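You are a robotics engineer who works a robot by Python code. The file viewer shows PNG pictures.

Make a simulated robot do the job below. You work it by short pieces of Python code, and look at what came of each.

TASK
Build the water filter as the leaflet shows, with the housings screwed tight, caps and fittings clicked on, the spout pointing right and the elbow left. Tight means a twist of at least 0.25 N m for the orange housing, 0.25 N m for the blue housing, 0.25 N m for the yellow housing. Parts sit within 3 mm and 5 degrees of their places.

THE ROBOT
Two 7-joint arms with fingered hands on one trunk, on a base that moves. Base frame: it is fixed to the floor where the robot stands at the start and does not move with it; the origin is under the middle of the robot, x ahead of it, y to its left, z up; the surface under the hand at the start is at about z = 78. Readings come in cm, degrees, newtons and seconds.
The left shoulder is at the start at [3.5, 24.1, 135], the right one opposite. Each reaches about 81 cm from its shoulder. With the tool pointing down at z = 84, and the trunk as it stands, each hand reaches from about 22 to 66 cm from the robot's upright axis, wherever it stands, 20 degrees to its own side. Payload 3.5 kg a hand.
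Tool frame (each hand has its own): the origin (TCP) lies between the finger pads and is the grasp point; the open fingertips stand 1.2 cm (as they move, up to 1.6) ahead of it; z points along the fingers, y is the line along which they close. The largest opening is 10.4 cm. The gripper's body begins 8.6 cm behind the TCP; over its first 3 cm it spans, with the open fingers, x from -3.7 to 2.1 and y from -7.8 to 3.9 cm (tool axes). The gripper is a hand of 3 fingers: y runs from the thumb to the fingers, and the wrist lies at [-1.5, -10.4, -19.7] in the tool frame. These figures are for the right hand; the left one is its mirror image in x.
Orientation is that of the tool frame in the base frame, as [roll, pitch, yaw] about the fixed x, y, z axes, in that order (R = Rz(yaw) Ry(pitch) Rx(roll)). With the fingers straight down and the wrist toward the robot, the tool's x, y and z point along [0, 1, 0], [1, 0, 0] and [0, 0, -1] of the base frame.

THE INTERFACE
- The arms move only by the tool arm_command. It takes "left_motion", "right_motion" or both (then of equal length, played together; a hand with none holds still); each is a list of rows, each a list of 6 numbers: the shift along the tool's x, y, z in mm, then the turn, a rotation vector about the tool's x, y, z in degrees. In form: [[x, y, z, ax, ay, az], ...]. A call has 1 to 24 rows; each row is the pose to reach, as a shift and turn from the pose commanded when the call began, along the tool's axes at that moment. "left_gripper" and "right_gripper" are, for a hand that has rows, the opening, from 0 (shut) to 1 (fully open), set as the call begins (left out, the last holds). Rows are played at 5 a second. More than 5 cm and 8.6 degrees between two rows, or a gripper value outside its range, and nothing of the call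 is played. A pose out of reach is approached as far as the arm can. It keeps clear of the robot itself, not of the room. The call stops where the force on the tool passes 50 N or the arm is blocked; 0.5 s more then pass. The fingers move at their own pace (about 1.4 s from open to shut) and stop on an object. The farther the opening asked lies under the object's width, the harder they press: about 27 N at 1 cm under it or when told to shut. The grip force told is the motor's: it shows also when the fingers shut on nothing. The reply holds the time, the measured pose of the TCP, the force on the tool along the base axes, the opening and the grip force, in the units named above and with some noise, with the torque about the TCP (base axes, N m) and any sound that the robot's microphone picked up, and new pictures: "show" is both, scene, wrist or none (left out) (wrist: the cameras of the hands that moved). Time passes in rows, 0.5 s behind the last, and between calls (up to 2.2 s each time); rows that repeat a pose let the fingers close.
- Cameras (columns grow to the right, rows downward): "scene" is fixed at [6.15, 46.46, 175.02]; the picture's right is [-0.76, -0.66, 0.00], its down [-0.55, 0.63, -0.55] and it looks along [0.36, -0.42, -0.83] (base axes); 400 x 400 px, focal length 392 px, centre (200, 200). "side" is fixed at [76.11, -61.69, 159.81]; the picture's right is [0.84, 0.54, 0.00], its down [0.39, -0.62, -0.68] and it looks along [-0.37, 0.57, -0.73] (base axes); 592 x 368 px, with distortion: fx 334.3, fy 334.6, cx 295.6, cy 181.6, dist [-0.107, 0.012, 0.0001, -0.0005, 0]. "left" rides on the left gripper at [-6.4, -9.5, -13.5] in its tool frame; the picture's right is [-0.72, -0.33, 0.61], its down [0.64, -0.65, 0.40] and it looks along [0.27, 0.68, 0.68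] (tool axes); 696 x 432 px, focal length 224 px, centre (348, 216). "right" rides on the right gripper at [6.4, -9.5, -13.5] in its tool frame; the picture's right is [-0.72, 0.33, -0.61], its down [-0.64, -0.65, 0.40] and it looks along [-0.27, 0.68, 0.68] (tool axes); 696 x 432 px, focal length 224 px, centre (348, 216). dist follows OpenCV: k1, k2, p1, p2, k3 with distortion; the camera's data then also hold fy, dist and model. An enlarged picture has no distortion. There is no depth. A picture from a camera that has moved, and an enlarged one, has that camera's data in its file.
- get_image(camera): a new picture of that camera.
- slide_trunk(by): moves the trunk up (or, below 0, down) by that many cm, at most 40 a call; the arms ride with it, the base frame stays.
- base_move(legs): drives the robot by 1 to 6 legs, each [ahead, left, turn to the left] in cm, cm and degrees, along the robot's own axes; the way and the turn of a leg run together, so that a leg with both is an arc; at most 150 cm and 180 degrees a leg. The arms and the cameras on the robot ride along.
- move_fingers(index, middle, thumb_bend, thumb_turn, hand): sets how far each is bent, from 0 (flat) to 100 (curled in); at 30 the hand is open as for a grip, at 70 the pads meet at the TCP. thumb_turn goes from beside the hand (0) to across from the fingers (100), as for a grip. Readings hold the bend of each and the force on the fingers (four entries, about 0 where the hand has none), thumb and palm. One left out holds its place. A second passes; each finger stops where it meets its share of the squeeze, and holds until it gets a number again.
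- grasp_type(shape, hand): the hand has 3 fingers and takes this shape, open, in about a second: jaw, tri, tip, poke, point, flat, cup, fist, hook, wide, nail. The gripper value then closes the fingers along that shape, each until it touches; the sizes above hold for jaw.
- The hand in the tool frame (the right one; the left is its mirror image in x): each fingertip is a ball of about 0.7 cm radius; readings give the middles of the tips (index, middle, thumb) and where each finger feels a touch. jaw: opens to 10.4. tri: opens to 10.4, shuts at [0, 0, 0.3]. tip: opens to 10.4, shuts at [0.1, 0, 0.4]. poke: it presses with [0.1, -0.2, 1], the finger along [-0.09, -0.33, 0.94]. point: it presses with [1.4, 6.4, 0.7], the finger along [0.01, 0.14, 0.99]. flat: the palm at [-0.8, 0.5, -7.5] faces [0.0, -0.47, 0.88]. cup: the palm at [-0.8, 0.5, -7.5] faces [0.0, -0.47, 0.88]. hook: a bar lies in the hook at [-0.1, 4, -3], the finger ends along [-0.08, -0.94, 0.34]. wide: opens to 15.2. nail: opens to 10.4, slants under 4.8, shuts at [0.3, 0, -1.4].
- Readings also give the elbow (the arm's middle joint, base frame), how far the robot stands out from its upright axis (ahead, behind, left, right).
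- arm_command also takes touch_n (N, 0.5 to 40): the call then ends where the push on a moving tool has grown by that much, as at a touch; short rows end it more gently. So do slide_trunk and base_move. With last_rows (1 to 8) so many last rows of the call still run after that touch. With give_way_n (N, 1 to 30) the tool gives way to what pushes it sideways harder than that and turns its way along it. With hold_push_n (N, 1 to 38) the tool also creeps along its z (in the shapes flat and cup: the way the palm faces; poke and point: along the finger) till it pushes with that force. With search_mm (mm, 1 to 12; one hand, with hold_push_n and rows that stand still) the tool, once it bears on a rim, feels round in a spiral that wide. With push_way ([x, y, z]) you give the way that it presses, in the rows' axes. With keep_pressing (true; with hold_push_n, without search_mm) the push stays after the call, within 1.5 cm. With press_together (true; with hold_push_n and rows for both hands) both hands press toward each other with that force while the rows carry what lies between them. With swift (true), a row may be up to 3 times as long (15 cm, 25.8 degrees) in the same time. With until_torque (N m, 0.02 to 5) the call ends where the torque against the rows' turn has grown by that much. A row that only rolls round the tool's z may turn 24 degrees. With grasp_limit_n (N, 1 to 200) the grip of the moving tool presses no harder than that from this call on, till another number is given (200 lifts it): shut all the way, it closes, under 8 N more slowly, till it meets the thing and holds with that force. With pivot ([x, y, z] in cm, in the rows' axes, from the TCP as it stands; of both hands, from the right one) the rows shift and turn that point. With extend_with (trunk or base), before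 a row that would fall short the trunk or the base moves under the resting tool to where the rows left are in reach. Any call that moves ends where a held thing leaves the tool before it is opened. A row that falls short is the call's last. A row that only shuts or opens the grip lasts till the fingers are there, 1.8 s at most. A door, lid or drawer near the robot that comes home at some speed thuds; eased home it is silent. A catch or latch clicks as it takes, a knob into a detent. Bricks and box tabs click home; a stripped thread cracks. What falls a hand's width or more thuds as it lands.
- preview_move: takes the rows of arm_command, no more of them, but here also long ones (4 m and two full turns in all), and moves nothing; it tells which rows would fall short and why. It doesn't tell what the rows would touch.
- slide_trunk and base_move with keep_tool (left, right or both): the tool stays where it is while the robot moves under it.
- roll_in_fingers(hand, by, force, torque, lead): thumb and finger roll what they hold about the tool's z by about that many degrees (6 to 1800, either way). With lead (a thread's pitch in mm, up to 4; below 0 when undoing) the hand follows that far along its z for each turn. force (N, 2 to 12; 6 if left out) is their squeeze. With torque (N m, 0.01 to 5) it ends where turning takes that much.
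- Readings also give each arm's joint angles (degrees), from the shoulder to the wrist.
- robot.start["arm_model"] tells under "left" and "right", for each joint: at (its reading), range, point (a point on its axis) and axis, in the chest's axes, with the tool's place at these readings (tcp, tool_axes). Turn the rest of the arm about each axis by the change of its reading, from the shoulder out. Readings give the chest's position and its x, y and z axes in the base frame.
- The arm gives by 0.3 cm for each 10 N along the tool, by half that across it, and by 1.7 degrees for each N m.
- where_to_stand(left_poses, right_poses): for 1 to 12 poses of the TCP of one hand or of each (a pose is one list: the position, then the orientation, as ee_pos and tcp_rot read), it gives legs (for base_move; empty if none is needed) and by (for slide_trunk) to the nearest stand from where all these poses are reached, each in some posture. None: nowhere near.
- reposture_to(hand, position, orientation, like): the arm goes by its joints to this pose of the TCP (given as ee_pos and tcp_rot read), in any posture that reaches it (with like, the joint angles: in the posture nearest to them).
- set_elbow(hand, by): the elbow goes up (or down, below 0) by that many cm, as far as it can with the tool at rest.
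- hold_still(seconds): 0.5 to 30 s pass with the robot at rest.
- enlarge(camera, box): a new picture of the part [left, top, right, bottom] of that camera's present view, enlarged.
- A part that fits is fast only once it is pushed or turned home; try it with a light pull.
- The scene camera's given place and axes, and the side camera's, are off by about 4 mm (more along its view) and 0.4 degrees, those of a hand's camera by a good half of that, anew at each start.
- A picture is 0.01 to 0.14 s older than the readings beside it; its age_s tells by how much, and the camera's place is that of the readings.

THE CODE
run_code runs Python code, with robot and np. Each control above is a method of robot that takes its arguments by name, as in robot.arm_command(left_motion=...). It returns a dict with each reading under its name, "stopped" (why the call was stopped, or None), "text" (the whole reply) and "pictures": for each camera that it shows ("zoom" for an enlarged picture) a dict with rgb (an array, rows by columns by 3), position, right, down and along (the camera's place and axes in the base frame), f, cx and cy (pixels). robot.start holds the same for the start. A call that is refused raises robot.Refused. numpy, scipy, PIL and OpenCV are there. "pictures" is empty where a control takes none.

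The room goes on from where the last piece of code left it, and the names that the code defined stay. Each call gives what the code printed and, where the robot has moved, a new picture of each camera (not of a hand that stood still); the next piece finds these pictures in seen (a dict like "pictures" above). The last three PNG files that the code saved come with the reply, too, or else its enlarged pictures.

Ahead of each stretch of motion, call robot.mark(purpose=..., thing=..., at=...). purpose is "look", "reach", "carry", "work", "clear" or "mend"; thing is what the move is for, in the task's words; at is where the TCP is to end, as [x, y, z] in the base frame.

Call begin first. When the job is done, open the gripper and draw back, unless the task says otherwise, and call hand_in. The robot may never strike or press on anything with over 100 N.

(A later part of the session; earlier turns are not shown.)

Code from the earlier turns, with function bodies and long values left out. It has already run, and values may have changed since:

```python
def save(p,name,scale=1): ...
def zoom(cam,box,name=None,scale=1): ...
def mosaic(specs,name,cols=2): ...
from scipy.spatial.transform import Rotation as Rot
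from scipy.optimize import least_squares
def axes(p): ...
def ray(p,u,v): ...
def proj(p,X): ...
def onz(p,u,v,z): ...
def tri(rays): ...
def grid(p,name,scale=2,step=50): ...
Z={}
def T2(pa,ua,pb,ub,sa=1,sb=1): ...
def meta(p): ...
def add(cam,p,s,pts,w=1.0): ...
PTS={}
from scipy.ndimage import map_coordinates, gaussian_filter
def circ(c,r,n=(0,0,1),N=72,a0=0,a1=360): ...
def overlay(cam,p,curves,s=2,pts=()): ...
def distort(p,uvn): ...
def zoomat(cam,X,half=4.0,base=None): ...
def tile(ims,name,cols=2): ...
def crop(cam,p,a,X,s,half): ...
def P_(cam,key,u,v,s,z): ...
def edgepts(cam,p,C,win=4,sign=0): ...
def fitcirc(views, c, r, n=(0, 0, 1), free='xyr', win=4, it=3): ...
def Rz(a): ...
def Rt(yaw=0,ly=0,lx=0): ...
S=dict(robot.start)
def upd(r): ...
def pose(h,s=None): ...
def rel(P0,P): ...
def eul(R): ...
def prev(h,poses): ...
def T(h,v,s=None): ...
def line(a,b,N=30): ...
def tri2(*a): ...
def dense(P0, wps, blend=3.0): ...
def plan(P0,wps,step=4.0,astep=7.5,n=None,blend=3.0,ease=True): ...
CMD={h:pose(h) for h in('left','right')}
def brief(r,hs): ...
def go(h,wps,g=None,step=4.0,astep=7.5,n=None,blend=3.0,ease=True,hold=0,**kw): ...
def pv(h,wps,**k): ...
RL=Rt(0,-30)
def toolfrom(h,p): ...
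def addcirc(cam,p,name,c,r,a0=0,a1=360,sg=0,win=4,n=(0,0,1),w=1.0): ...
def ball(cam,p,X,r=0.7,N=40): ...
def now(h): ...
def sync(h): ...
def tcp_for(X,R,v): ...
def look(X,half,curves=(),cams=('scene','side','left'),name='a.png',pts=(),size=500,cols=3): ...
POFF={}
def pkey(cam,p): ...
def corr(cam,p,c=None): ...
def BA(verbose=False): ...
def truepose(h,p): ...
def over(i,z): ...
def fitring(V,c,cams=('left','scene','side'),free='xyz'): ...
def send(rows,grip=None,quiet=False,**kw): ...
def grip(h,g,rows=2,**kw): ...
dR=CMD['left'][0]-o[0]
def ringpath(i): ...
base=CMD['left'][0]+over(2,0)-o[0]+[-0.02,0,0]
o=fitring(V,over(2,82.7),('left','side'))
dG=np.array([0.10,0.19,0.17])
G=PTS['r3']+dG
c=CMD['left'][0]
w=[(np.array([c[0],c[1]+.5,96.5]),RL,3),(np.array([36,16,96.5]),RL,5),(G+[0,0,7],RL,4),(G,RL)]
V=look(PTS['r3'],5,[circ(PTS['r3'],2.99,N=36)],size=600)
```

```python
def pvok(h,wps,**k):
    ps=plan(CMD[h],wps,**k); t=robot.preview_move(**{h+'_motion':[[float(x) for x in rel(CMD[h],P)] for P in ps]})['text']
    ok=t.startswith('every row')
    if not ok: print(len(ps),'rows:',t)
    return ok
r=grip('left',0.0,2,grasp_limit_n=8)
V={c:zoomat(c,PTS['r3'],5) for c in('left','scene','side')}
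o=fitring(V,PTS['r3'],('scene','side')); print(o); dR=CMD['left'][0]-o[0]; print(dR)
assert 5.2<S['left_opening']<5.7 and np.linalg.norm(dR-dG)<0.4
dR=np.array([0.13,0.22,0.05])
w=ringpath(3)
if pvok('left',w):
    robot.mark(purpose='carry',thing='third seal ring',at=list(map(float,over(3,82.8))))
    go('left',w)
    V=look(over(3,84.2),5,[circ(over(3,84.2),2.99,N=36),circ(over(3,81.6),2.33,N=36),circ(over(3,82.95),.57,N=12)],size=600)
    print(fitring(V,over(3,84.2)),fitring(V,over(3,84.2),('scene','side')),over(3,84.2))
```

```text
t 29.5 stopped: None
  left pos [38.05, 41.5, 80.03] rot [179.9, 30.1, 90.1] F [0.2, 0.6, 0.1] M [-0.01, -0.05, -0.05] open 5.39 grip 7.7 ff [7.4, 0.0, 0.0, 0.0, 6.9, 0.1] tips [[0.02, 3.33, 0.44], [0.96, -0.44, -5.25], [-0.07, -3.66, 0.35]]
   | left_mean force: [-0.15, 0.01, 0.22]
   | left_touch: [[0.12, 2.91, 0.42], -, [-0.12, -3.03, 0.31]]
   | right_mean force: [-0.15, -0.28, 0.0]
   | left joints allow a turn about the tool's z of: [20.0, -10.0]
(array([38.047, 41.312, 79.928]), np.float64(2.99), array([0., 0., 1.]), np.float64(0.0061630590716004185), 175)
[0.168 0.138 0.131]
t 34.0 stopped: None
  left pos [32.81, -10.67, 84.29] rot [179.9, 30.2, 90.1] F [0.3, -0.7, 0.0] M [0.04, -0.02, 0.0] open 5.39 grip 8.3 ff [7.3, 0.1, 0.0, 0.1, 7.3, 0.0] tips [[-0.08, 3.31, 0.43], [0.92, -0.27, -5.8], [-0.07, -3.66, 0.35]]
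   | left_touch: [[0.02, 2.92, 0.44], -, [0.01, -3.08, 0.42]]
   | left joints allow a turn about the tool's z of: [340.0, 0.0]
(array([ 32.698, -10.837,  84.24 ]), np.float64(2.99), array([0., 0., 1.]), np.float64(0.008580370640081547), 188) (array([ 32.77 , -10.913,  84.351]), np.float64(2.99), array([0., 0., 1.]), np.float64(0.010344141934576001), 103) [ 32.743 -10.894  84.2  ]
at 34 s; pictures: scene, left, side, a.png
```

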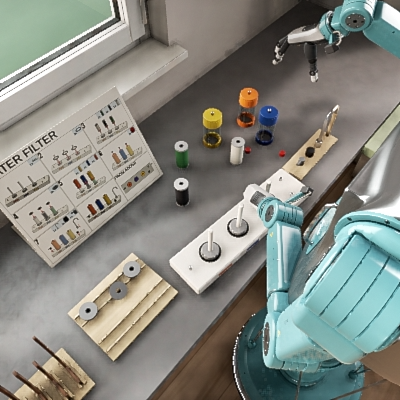

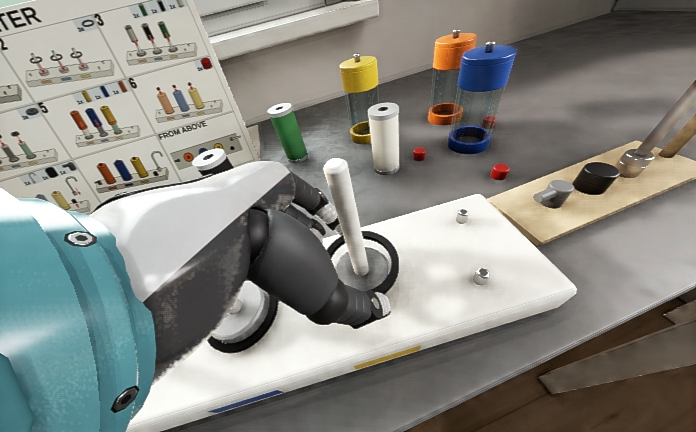

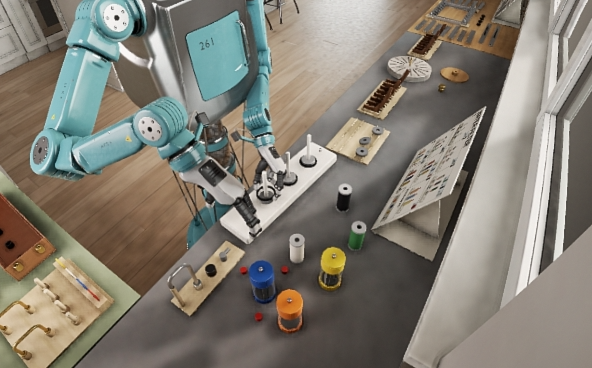

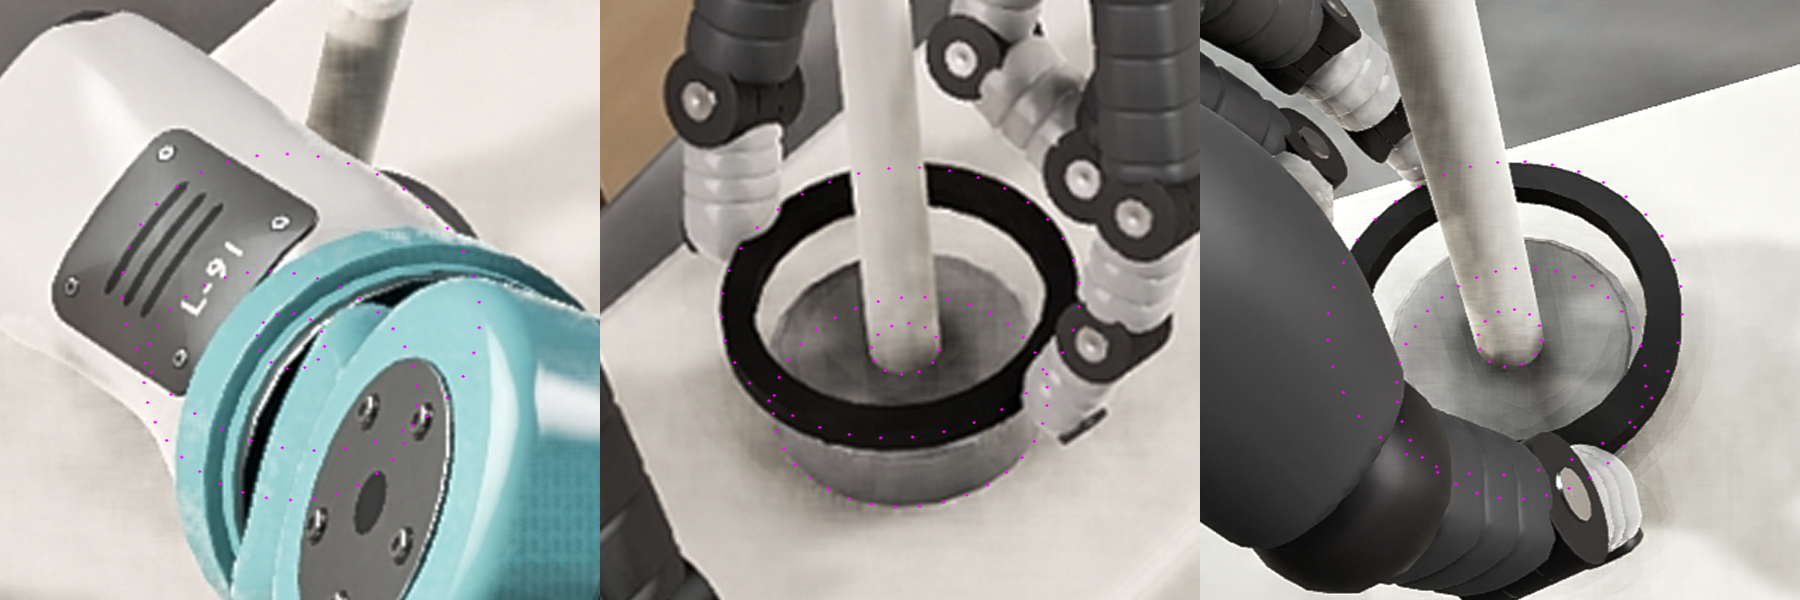

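```python
Z['l7']=zoom('left',[440,90,696,300]); grid(Z['l7'],'b.png',2)
base=CMD['left'][0]+over(3,0)-np.array([32.73,-10.87,84.28])
r=send({'left':[(base+[0,0,z],RL) for z in(83.8,83.25,82.75)]},touch_n=3)
V=look(over(3,82.7),5,[circ(over(3,82.7),2.99,N=36)],size=400,cams=('side','left'))
o=fitring(V,over(3,82.7),('left','side')); print(o)
if o[0][2]<82.95:
    robot.mark(purpose='clear',thing='third seal ring',at=list(map(float,CMD['left'][0])))
    grip('left',0.74,1,quiet=True)
def pvl(h,poses): return robot.preview_move(**{h+'_motion':[[float(x) for x in rel(CMD[h],P)] for P in poses]})['text'].split('\n')[0]
c=CMD['left'][0]
for yaw in(0,-20,-40):
    R=Rt(yaw)
    print(yaw,pvl('left',[(np.array([c[0],c[1],96.5]),RL),([52.9,1.3,94],R),([52.9,1.3,85],R),([52.9,1.3,102],R),(over(2,102),R),(over(2,90),R),(over(2,100),R)]))
for yaw in(0,20,40,60):
    R=Rt(yaw)
    print(yaw,pvl('right',[([50.5,-21.3,94],R),([50.5,-21.3,85],R),([50.5,-21.3,102],R),(over(1,102),R),(over(1,90),R),(over(1,100),R),([62.3,-8.9,95],R),([62.3,-8.9,85],R),([62.3,-8.9,102],R),(over(3,102),R),(over(3,90),R)]))
```

```text
t 35.0 stopped: None
  left pos [32.81, -10.86, 82.86] rot [-180.0, 30.2, 90.2] F [-0.7, -0.9, 2.3] M [0.0, 0.08, -0.01] open 5.47 grip 8.2 ff [7.1, 0.0, 0.0, 0.0, 8.6, 0.1] tips [[-0.08, 3.31, 0.43], [0.92, -0.27, -5.8], [-0.07, -3.66, 0.35]]
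   | left_touch: [[-0.03, 2.86, 0.37], -, [0.11, -3.18, 0.47]]
   | left joints allow a turn about the tool's z of: [150.0, 0.0]
(array([ 32.755, -10.998,  82.955]), np.float64(2.99), array([0., 0., 1.]), np.float64(0.007978949310107897), 146)
0 every row is in reach
-20 every row is in reach
-40 every row is in reach
0 right hand would fall short: row 8 (row 8: the arm is stretched; short by 0.6 cm and 0.0 degrees; another posture of the arm reaches the last pose; with extend_with the robot looks for a place from which the rows are in reach)
20 right hand would fall short: row 8 (row 8: the arm is stretched; short by 1.0 cm and 0.0 degrees; another posture of the arm reaches the last pose; with extend_with the robot looks for a place from which the rows are in reach)
40 right hand would fall short: row 8 (row 8: the arm is stretched; short by 4.3 cm and 0.0 degrees; another posture of the arm reaches the last pose; with extend_with the robot looks for a place from which the rows are in reach)
60 right hand would fall short: row 7, 8, 9 (row 7: the arm is stretched; short by 0.6 cm and 0.0 degrees; another posture of the arm reaches the last pose; with extend_with the robot looks for a place from which the rows are in reach)
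at 35 s; pictures: scene, left, side, b.png, a.png
```

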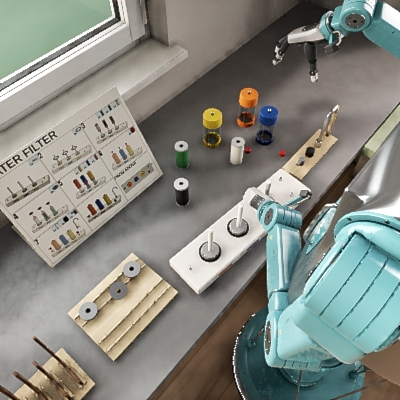

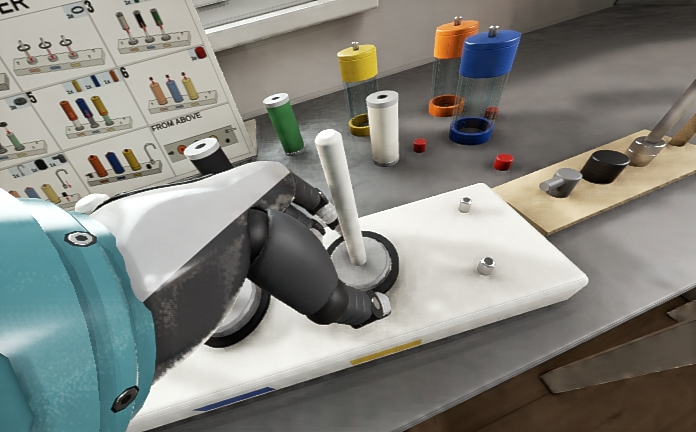

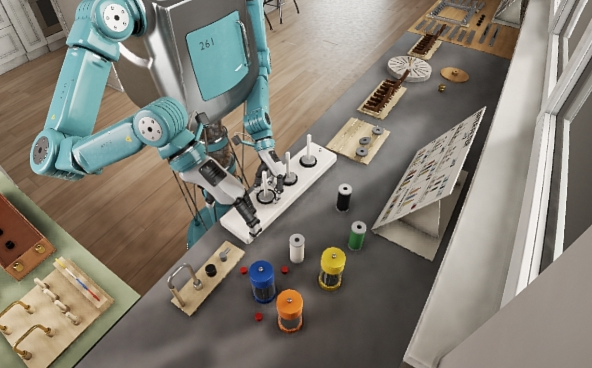

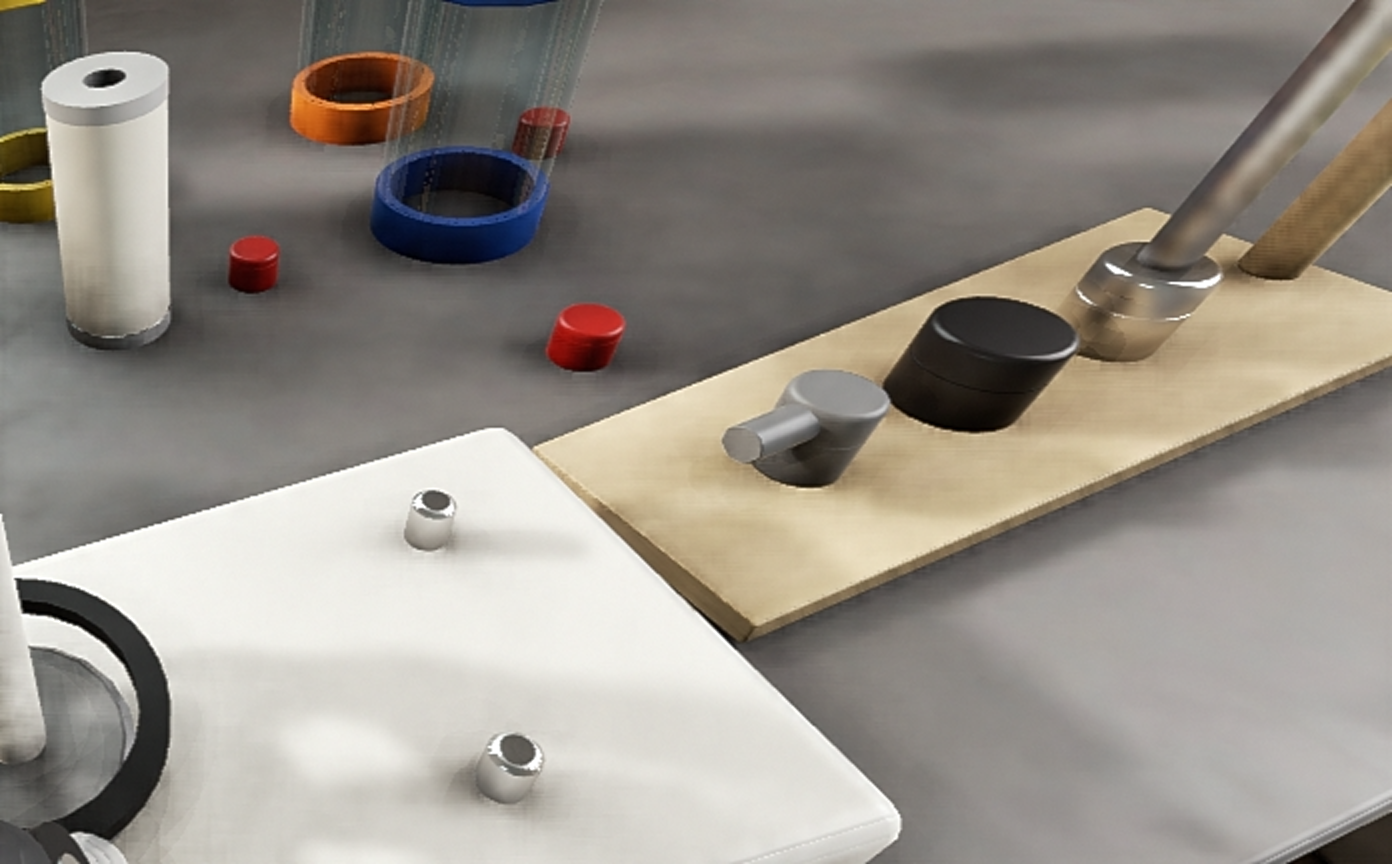

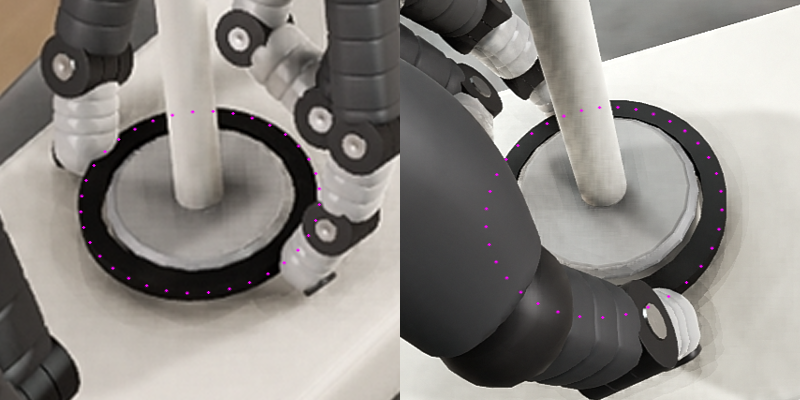

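```python
add('left',Z['l7'],2,dict(nipS=(435,499),nipK=(518,749),capA=(254,247),capB=(591,319),elb=(838,393),knob=(1004,325),white=(105,77),fb1=(748,628),fb3=(1149,208)))
BA()
robot.mark(purpose='clear',thing='third seal ring',at=list(map(float,CMD['left'][0])))
grip('left',0.74,1,quiet=True)
c=CMD['left'][0]; RB=Rt(-20)
robot.mark(purpose='reach',thing='black cartridge',at=[52.9,1.3,85.3])
w=[(np.array([c[0],c[1]+.5,96.8]),RL,3),(np.array([44,-3,97.5]),Rt(-12,-12),5),(PTS['black']+[0,0,5.5],RB)]
if pvok('left',w):
    go('left',w)
    r=upd(robot.grasp_type(shape='jaw',hand='left')); brief(r,['left'])
V=look(PTS['black']-[0,0,2],8,[circ(PTS['black'],1.95,N=36),circ(PTS['black']-[0,0,8.9],1.95,N=36)],size=600,pts=list(CMD['left'][0]+np.array(S['left_fingertips'])@RB.T))
V2=look(over(3,82),5,[circ(over(3,82.05),2.99,N=36)],size=400,cams=('scene','side'),name='b.png')
```

```text
rms 0.027405752378280232 worst [('scene', 'fb2', np.float64(0.12)), ('side', 'fb2', np.float64(0.1)), ('left', 'fb1', np.float64(0.09)), ('right', 'capC', np.float64(0.09))]
t 39.2 stopped: None
  left pos [52.86, 1.33, 92.66] rot [179.8, 0.2, 70.2] F [0.1, -0.3, 0.9] M [0.03, 0.01, -0.02] open 7.66 grip 0.1 ff [0.0, 0.0, 0.0, 0.1, 0.0, 0.0] tips [[-0.05, 4.65, 0.4], [0.9, -0.36, -4.79], [-0.08, -4.57, 0.3]]
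   | left joints allow a turn about the tool's z of: [70.0, -60.0]
t 40.1 stopped: None
  left pos [52.85, 1.34, 92.63] rot [179.9, 0.2, 70.2] F [0.0, -0.1, 0.5] M [0.01, 0.01, -0.05] open 10.08 grip 0.1 ff [0.0, 0.0, 0.0, 0.0, 0.0, 0.0] tips [[-0.6, 5.67, 0.3], [1.14, 5.24, 0.51], [-0.06, -5.87, 0.21]]
at 40 s; pictures: scene, left, side, a.png, b.png
```

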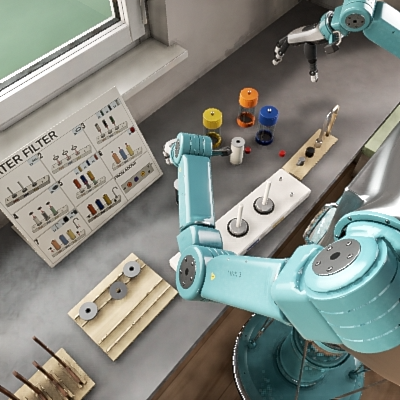

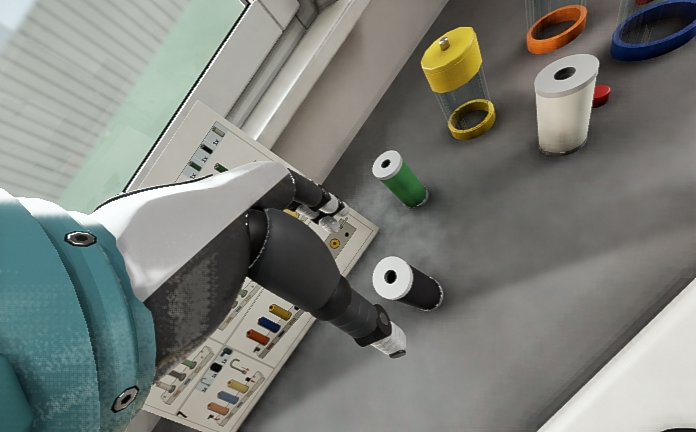

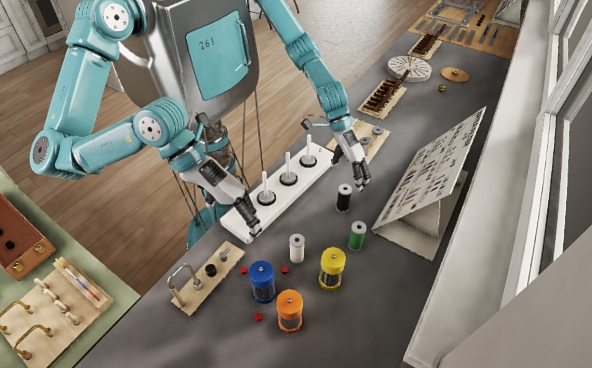

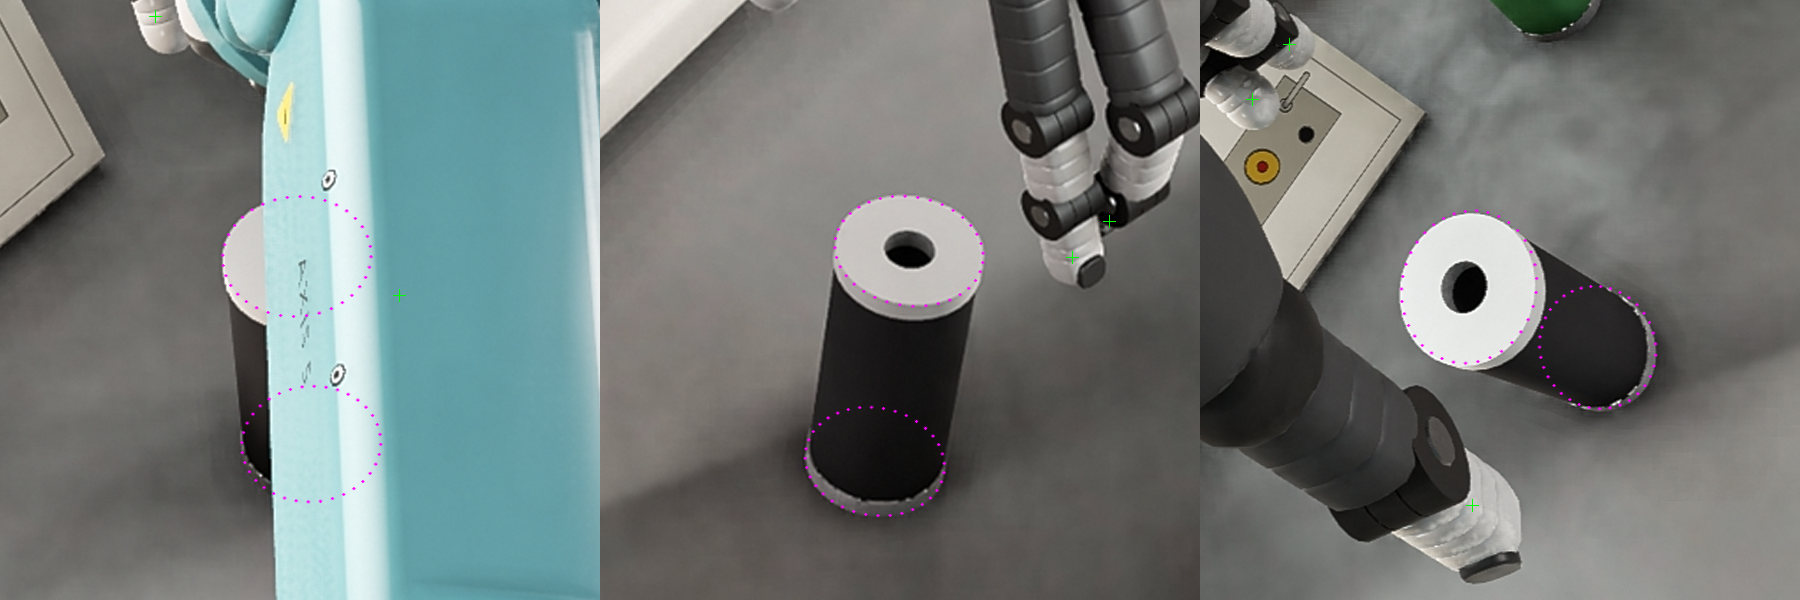

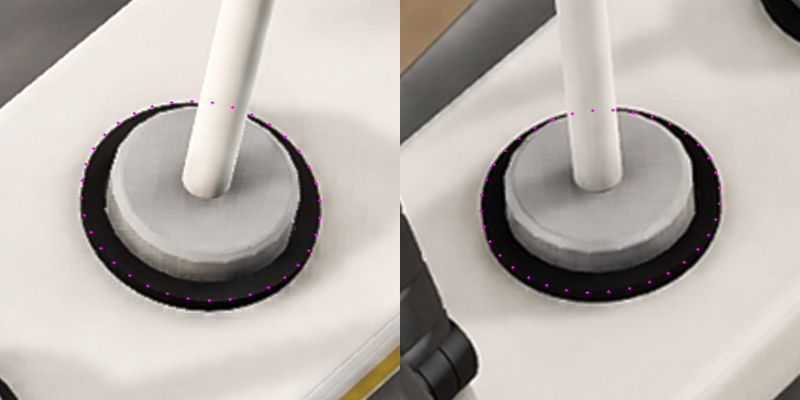

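```python
G=tcp_for(PTS['black']+[0,0,-2.0],RB,[0.2,0.0,0.35])
go('left',[(G,RB)],g=0.52,step=2.2)
r=grip('left',0.0,2,grasp_limit_n=12)
def cyl(top,R,H,n=(0,0,1),N=30):
    n=np.array(n,float)/np.linalg.norm(n); return [circ(top,R,n,N=N),circ(np.array(top)-H*n,R,n,N=N)]
V=look(PTS['black']-[0,0,4],7,cyl(PTS['black'],1.95,8.9),size=600)
```

```text
t 41.6 stopped: None
  left pos [52.93, 1.12, 85.23] rot [179.9, 0.2, 70.2] F [0.4, 1.0, 0.8] M [-0.01, 0.02, 0.0] open 5.34 grip 0.1 ff [0.0, 0.1, 0.1, 0.0, 0.0, 0.1] tips [[-0.63, 3.24, 0.44], [1.1, 3.3, 0.46], [0.01, -3.5, 0.3]]
   | left joints allow a turn about the tool's z of: [50.0, -50.0]
t 43.2 stopped: None
  left pos [52.92, 1.13, 85.25] rot [179.9, 0.2, 70.2] F [0.4, -0.5, 0.6] M [0.03, 0.0, 0.0] open 2.9 grip 12.0 ff [7.1, 3.6, 0.0, 0.0, 11.0, 0.2] tips [[-0.61, 2.03, 0.38], [1.12, 2.2, 0.37], [-0.02, -2.5, 0.34]]
   | left_mean force: [-0.02, 0.14, 0.09]
   | left_touch: [[-0.33, 1.78, 0.42], [1.01, 1.72, 0.38], [0.01, -2.02, 0.19]]
   | right_mean force: [0.12, -0.21, -0.08]
   | left joints allow a turn about the tool's z of: [50.0, -50.0]
at 43 s; pictures: scene, left, side, a.png
```

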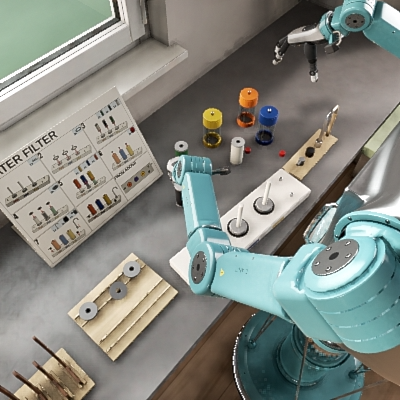

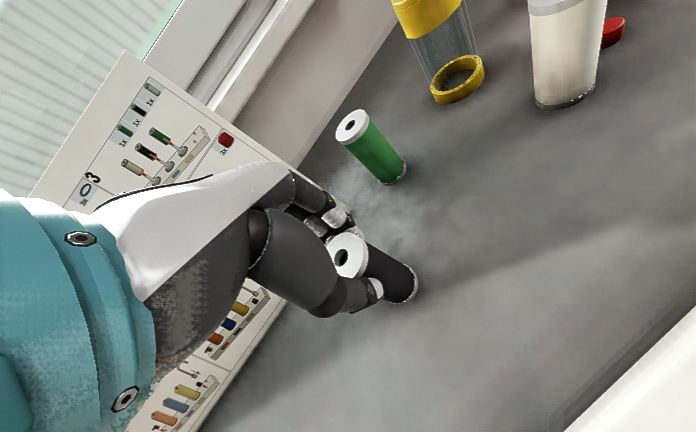

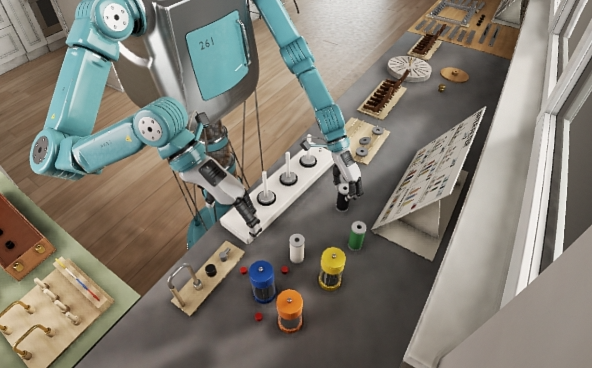

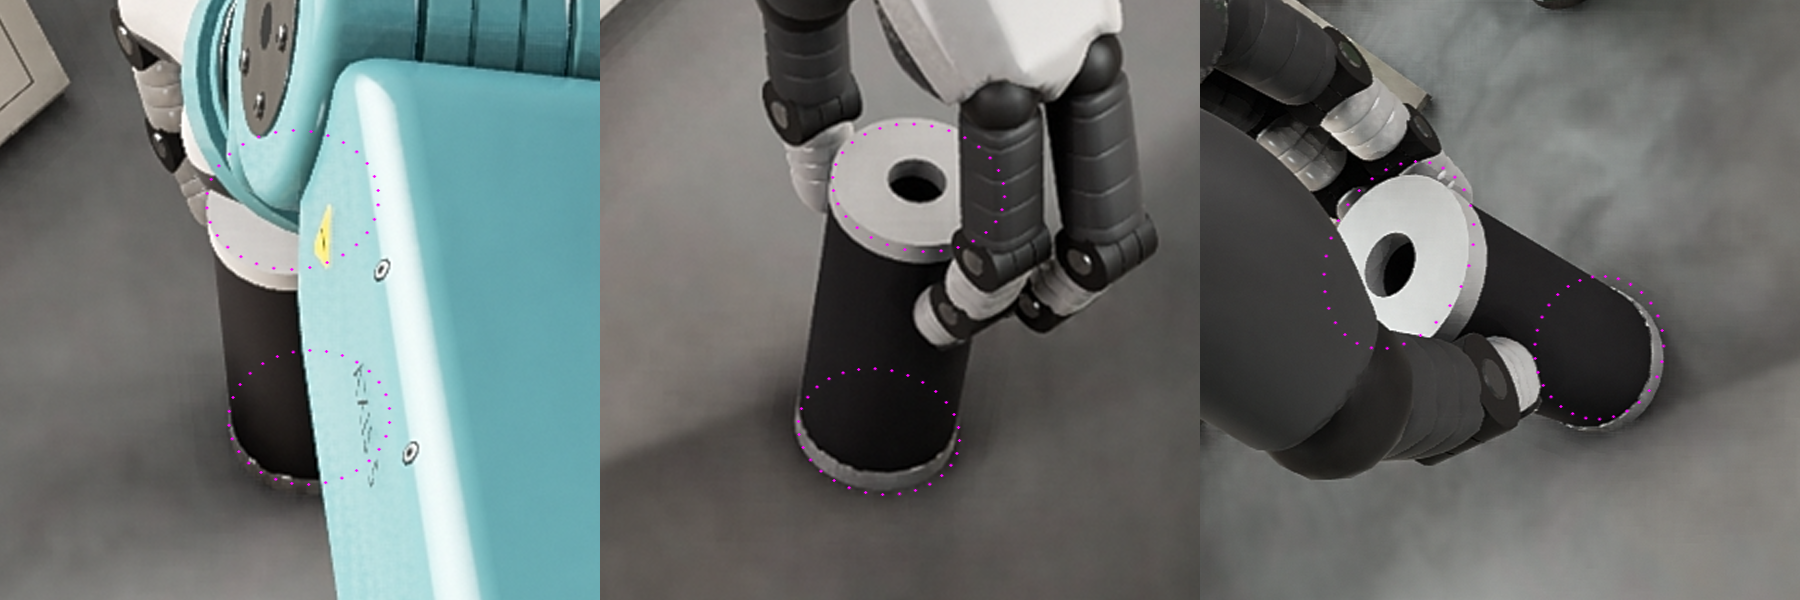

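```python
def unit(v): v=np.array(v,float); return v/np.linalg.norm(v)
def sil(o,top,R,H,n=(0,0,1),parts='fbs',N=36,srange=(0.08,0.92)):
    n=unit(n); top=np.array(top,float); v=np.array(o)-top; e1=v-(v@n)*n; d=np.linalg.norm(e1); e1/=d; e2=np.cross(n,e1)
    a=np.arccos(min(R/d,1)); out=[]
    P=lambda c,t: c+R*(np.outer(np.cos(t),e1)+np.outer(np.sin(t),e2))
    if 'f' in parts: out.append(P(top,np.linspace(a+.1,2*np.pi-a-.1,N)))
    if 'n' in parts: out.append(P(top,np.linspace(-a+.1,a-.1,N)))
    if 'b' in parts: out.append(P(top-H*n,np.linspace(-a+.1,a-.1,N)))
    if 's' in parts:
        for t,sg in((a,1),(-a,-1)):
            L=P(top,np.array([t]))-np.outer(np.linspace(srange[0],srange[1],N)[::-sg],H*n); out.append(L)
    return out
def medge(p,q,C,cen,win,sign):
    uv=proj(q,C); t=np.gradient(uv,axis=0); n=np.stack([t[:,1],-t[:,0]],1); n/=np.linalg.norm(n,axis=1)[:,None]+1e-9
    if np.mean(np.sum(n*(uv-proj(q,cen)),1))<0: n=-n
    if '_g' not in p: p['_g']=gaussian_filter(np.asarray(p['rgb']).astype(float),(0.7,0.7,0))
    g=p['_g']; sc=np.linalg.norm(np.diff(proj(q,ball0(q,C.mean(0)))[[0,1]],axis=0))  # px per cm
    w=max(win*sc,2.0); ss=np.arange(-w,w+.01,.25)
    P=uv[:,None]+ss[None,:,None]*n[:,None]
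    inside=(P.min((1,2))>2)&(P[:,:,0].max(1)<g.shape[1]-2)&(P[:,:,1].max(1)<g.shape[0]-2)
    pr=np.stack([map_coordinates(g[:,:,k],[P[:,:,1]-.5,P[:,:,0]-.5],order=1,mode='nearest') for k in range(3)],2)
    d=np.gradient(pr,axis=1); m=np.linalg.norm(d,axis=2) if sign==0 else sign*d.mean(2)*1.7
    idx=[];pts=[]
    for i in np.where(inside)[0]:
        j=np.argmax(m[i])
        if 1<j<len(ss)-2 and m[i,j]>1.2:
            sl=slice(max(j-4,0),j+5); ww=np.clip(m[i,sl]-m[i,j]*.6,0,None); pts.append(uv[i]+(ww*ss[sl]).sum()/ww.sum()*n[i]); idx.append(i)
    return np.array(idx,int),np.array(pts).reshape(-1,2),n[idx].reshape(-1,2),sc
def ball0(q,X): return np.array([X,X+axes(q)[0]])
def meta(p): return {k:v for k,v in p.items() if k not in('rgb','_g')}
def gfit(terms,x0,sig,wins=(0.3,0.12,0.07),camfn=None,show=None):
    # terms: (cam,p,fn(x,campos)->(polylines,centre),sign); camfn(x,cam,p)->corrected camera
    x=np.array(x0,float); x0=x.copy(); sig=np.array(sig,float)
    cf=camfn or (lambda x,cam,p: corr(cam,p))
    for win in wins:
        Ms=[]
        for cam,p,fn,sg in terms:
            q=cf(x,cam,p); Cs,cen=fn(x,q['position']); Ms.append([medge(p,q,C,cen,win,sg) for C in Cs])
        def res(x,split=False):
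            r=[]
            for (cam,p,fn,sg),M in zip(terms,Ms):
                q=cf(x,cam,p); Cs,_=fn(x,q['position'])
                r.append(np.concatenate([np.sum((proj(q,C[i])-e)*n,1)/sc if len(i) else np.zeros(0) for C,(i,e,n,sc) in zip(Cs,M)]))
            return r if split else np.concatenate(r)
        fs=max(win/8,0.012)
        def f(x):
            e=res(x)/fs; return np.concatenate([np.sign(e)*np.sqrt(np.log1p(e*e))*0.5,(x-x0)/sig])
        s=least_squares(f,x); x=s.x
    rr=res(x,True); sd=np.sqrt(np.diag(np.linalg.inv(s.jac.T@s.jac)))
    return x,sd,[(t[0],int((np.abs(r)<0.025).sum()),len(r)) for t,r in zip(terms,rr)]
def cylfn(R,H,parts,**k):
    # x: bottom centre xyz, tilt a,b
    def fn(x,o):
        n=unit([x[3],x[4],1]) if len(x)>3 else np.array([0,0,1.]); top=x[:3]+H*n
        return sil(o,top,R,H,n,parts,**k),top-H*n/2
    return fn
x,sd,inf=gfit([(c,V2[c],cylfn(2.99,0.45,'fb'),1) for c in('scene','side')],over(3,81.6),[.3,.3,.3]); print(x,sd,inf)
SEAT={3:x}
for i in(1,2):
    p=zoomat('side',over(i,82),5); SEAT[i],sd,inf=gfit([('side',p,cylfn(2.99,0.45,'fb'),1)],over(i,x[2]),[.3,.3,.001]); print(SEAT[i],over(i,0),inf)
bot=PTS['black']-[0,0,8.92]
dC=CMD['left'][0]-(bot+[-0.08,0.05,0]); print(dC)
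w=[(CMD['left'][0]+[0,0,11],RB,5),(over(2,95.6)+dC+[5,0.5,0],RB,4),(over(2,95.3)+dC,RB,1),(over(2,93.8)+dC,RB)]
if pvok('left',w):
    robot.mark(purpose='carry',thing='black cartridge',at=list(map(float,over(2,82.95)+dC)))
    go('left',w)
    V=look(over(2,96),8,cyl(over(2,102.72),1.95,8.92)+[circ(over(2,93.03),.57,N=12)],size=600)
```

```text
[ 32.713 -10.863  81.611] [0.005 0.005 0.006] [('scene', 64, 68), ('side', 65, 68)]
[34.976 10.011 81.611] [34.966  9.945  0.   ] [('side', 57, 68)]
[33.897 -0.476 81.611] [33.891 -0.489  0.   ] [('side', 61, 68)]
[ 0.012 -0.238  7.27 ]
t 45.7 stopped: None
  left pos [33.73, -0.63, 101.02] rot [179.9, 0.1, 70.2] F [0.1, -0.7, -1.2] M [0.02, -0.03, -0.01] open 2.83 grip 12.5 ff [7.1, 3.6, 0.1, 0.1, 10.9, 0.0] tips [[-0.69, 2.05, 0.4], [1.12, 2.2, 0.37], [-0.02, -2.5, 0.34]]
   | left_touch: [[-0.5, 1.62, 0.4], [1.05, 1.69, 0.41], [0.11, -1.97, 0.28]]
   | left joints allow a turn about the tool's z of: [240.0, -30.0]
at 46 s; pictures: scene, left, side, a.png
```

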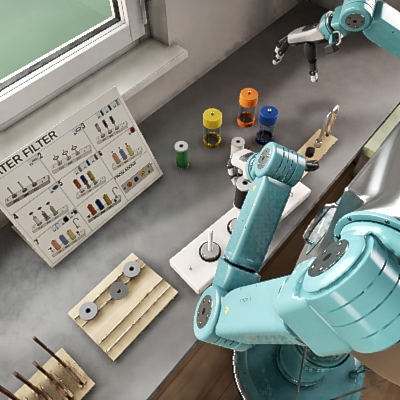

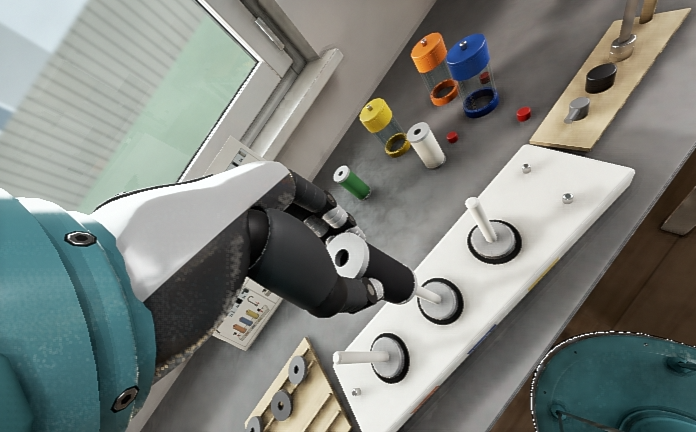

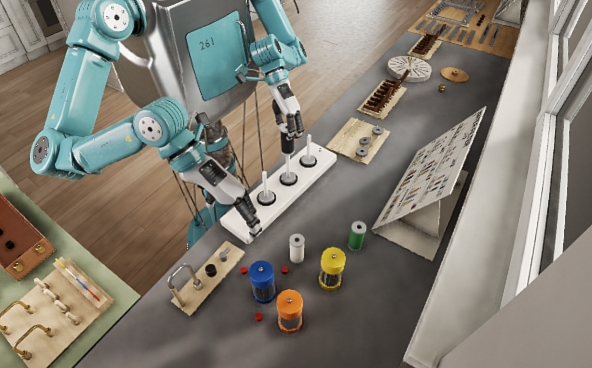

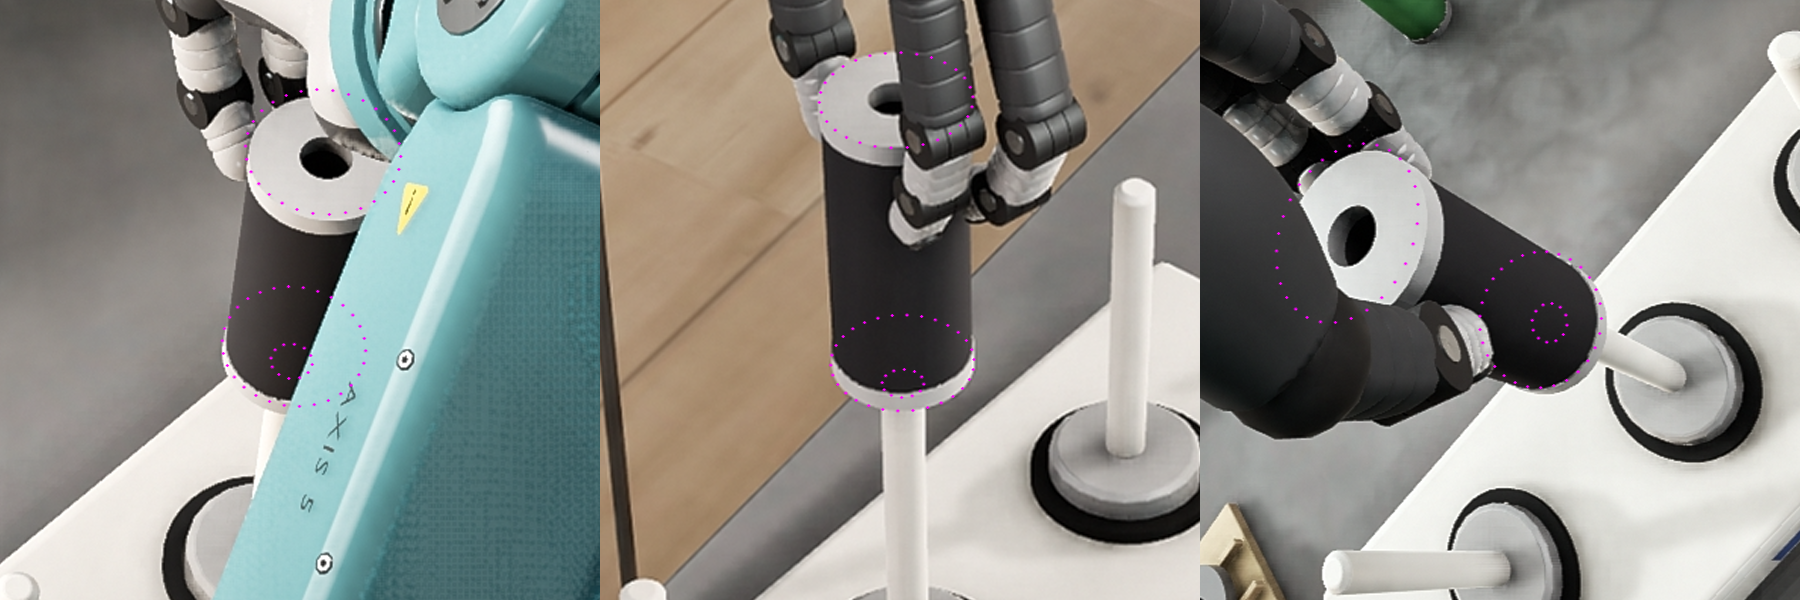

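```python
def fixpose(h,feats,verbose=True):
    # feats: (bottom centre,R,H,parts,sign)
    b=robot.get_image(camera=h)['pictures'][h]; k=pkey(h,b); POFF[k]=np.zeros(6); terms=[]
    for c,R,H,parts,sg in feats:
        q=corr(h,b); u,v=proj(q,c)[0]
        if (axes(q)@(c-q['position']))[2]<3 or not(10<u<686 and 10<v<422): continue
        p=zoomat(h,c,R*1.6,b)
        terms.append((h,p,(lambda x,o,c=c,R=R,H=H,parts=parts:(sil(o,c+[0,0,H],R,H,(0,0,1),parts),c+[0,0,H/2])),sg))
    def cf(x,cam,p):
        POFF[k]=x; return corr(cam,p)
    x,sd,inf=gfit(terms,np.zeros(6),[.1,.1,.1,.07,.07,.07],camfn=cf); POFF[k]=x
    tp=toolfrom(h,corr(h,b,np.zeros(6)))
    if verbose: print('cam offset',x,'sd',sd[:3],[i[1:] for i in inf],'tcp-cmd',tp[0]-CMD[h][0],'rot',Rot.from_matrix(tp[1]@CMD[h][1].T).as_rotvec(degrees=True))
    return tp
RINGF=lambda ids=(1,2,3):[(SEAT[i],2.99,0.45,'fb',1) for i in ids]
fixpose('left',RINGF())
def fitcart(V,b0,cams):
    terms=[]
    for c in cams: terms+=[(c,V[c],cylfn(1.95,8.92,'fb'),0),(c,V[c],cylfn(1.92,8.92,'s',srange=(.15,.9)),0)]
    return gfit(terms,[*b0,0,0],[.3,.3,.3,.03,.03])
x,sd,inf=fitcart(V,over(2,93.8),('scene','side','left')); print(x,sd,inf,over(2,0))
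print(fitcart(V,over(2,93.8),('side','left'))[0],fitcart(V,over(2,93.8),('side','scene'))[0])
n=unit([x[3],x[4],1])
V=look(over(2,96),8,cyl(x[:3]+8.92*n,1.95,8.92,n)+[circ(over(2,z),.57,N=12) for z in(83,86,89,93.03)],size=600)
```

```text
cam offset [ 0.051  0.136 -0.03   0.12   0.038  0.085] sd [0.035 0.032 0.017] [(66, 67), (66, 67), (68, 68)] tcp-cmd [ 0.052  0.084 -0.049] rot [-0.199  0.046  0.026]
[33.796 -0.329 93.652 -0.004  0.   ] [0.006 0.006 0.007 0.001 0.001] [('scene', 20, 42), ('scene', 0, 10), ('side', 46, 59), ('side', 38, 68), ('left', 45, 50), ('left', 27, 48)] [33.891 -0.489  0.   ]
[33.799 -0.321 93.638 -0.004 -0.001] [33.96  -0.661 93.856 -0.029  0.051]
at 46 s; pictures: a.png
```

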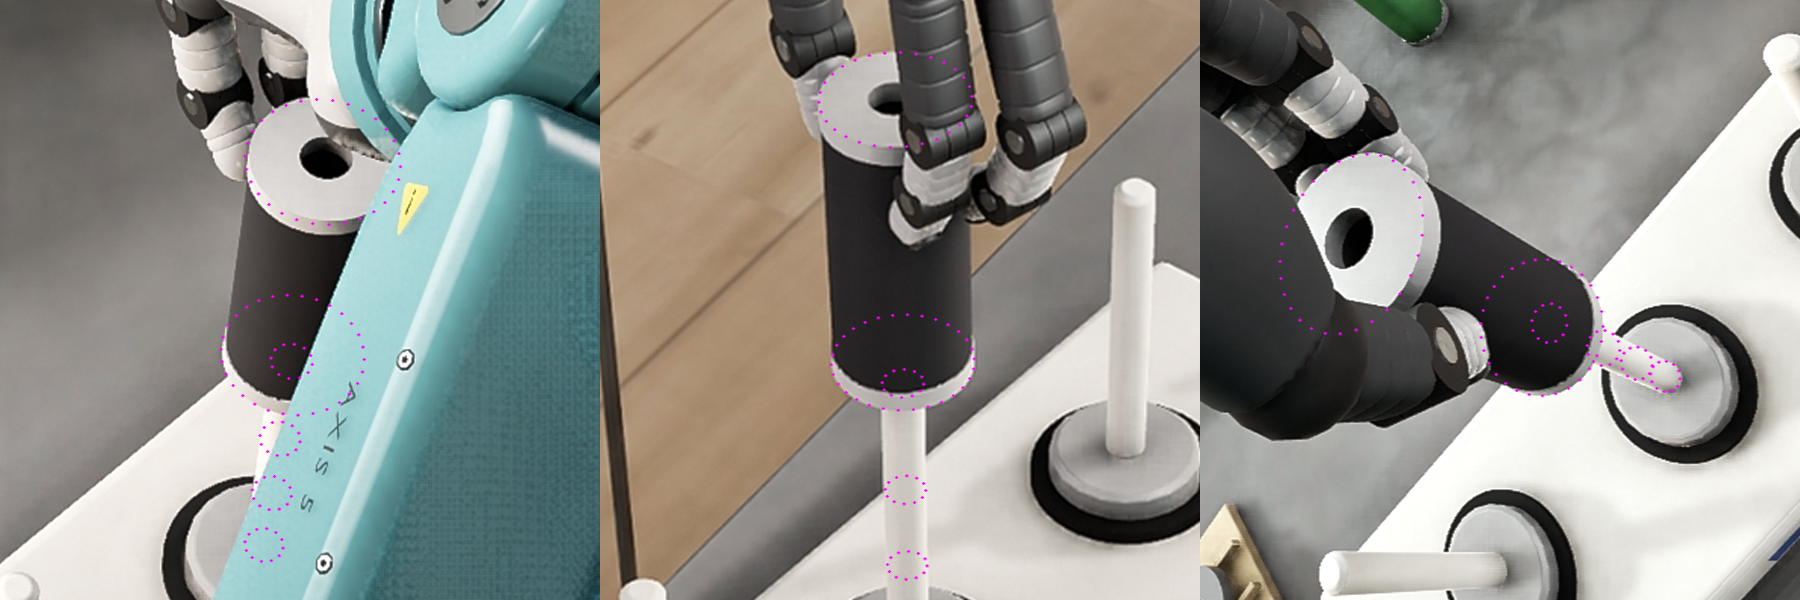

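```python
base=CMD['left'][0]+over(2,0)-x[:3]
zs=[93.45,92.9,92.2]+list(np.linspace(91,83.6,6))+[83.1,82.7]
r=send({'left':[(base+[0,0,z],RB) for z in zs]},touch_n=5)
print('bottom z',CMD['left'][0][2]-base[2])
V=look(over(2,88),8,cyl(over(2,91.9),1.95,8.92),size=500)
```

```text
t 50.6 stopped: None
  left pos [34.03, -0.82, 90.29] rot [179.8, 0.2, 70.2] F [-1.2, 0.6, 4.0] M [0.01, 0.05, 0.01] open 3.07 grip 12.0 ff [8.8, 3.6, 0.0, 0.1, 12.3, 0.0] tips [[-0.45, 2.03, 0.3], [1.14, 2.12, 0.32], [-0.04, -2.64, 0.33]]
   | left_touch: [[-0.39, 1.61, 0.37], [0.98, 1.59, 0.31], [0.06, -2.13, 0.32]]
   | left joints allow a turn about the tool's z of: [230.0, -40.0]
bottom z 82.7
at 51 s; pictures: scene, left, side, a.png
```

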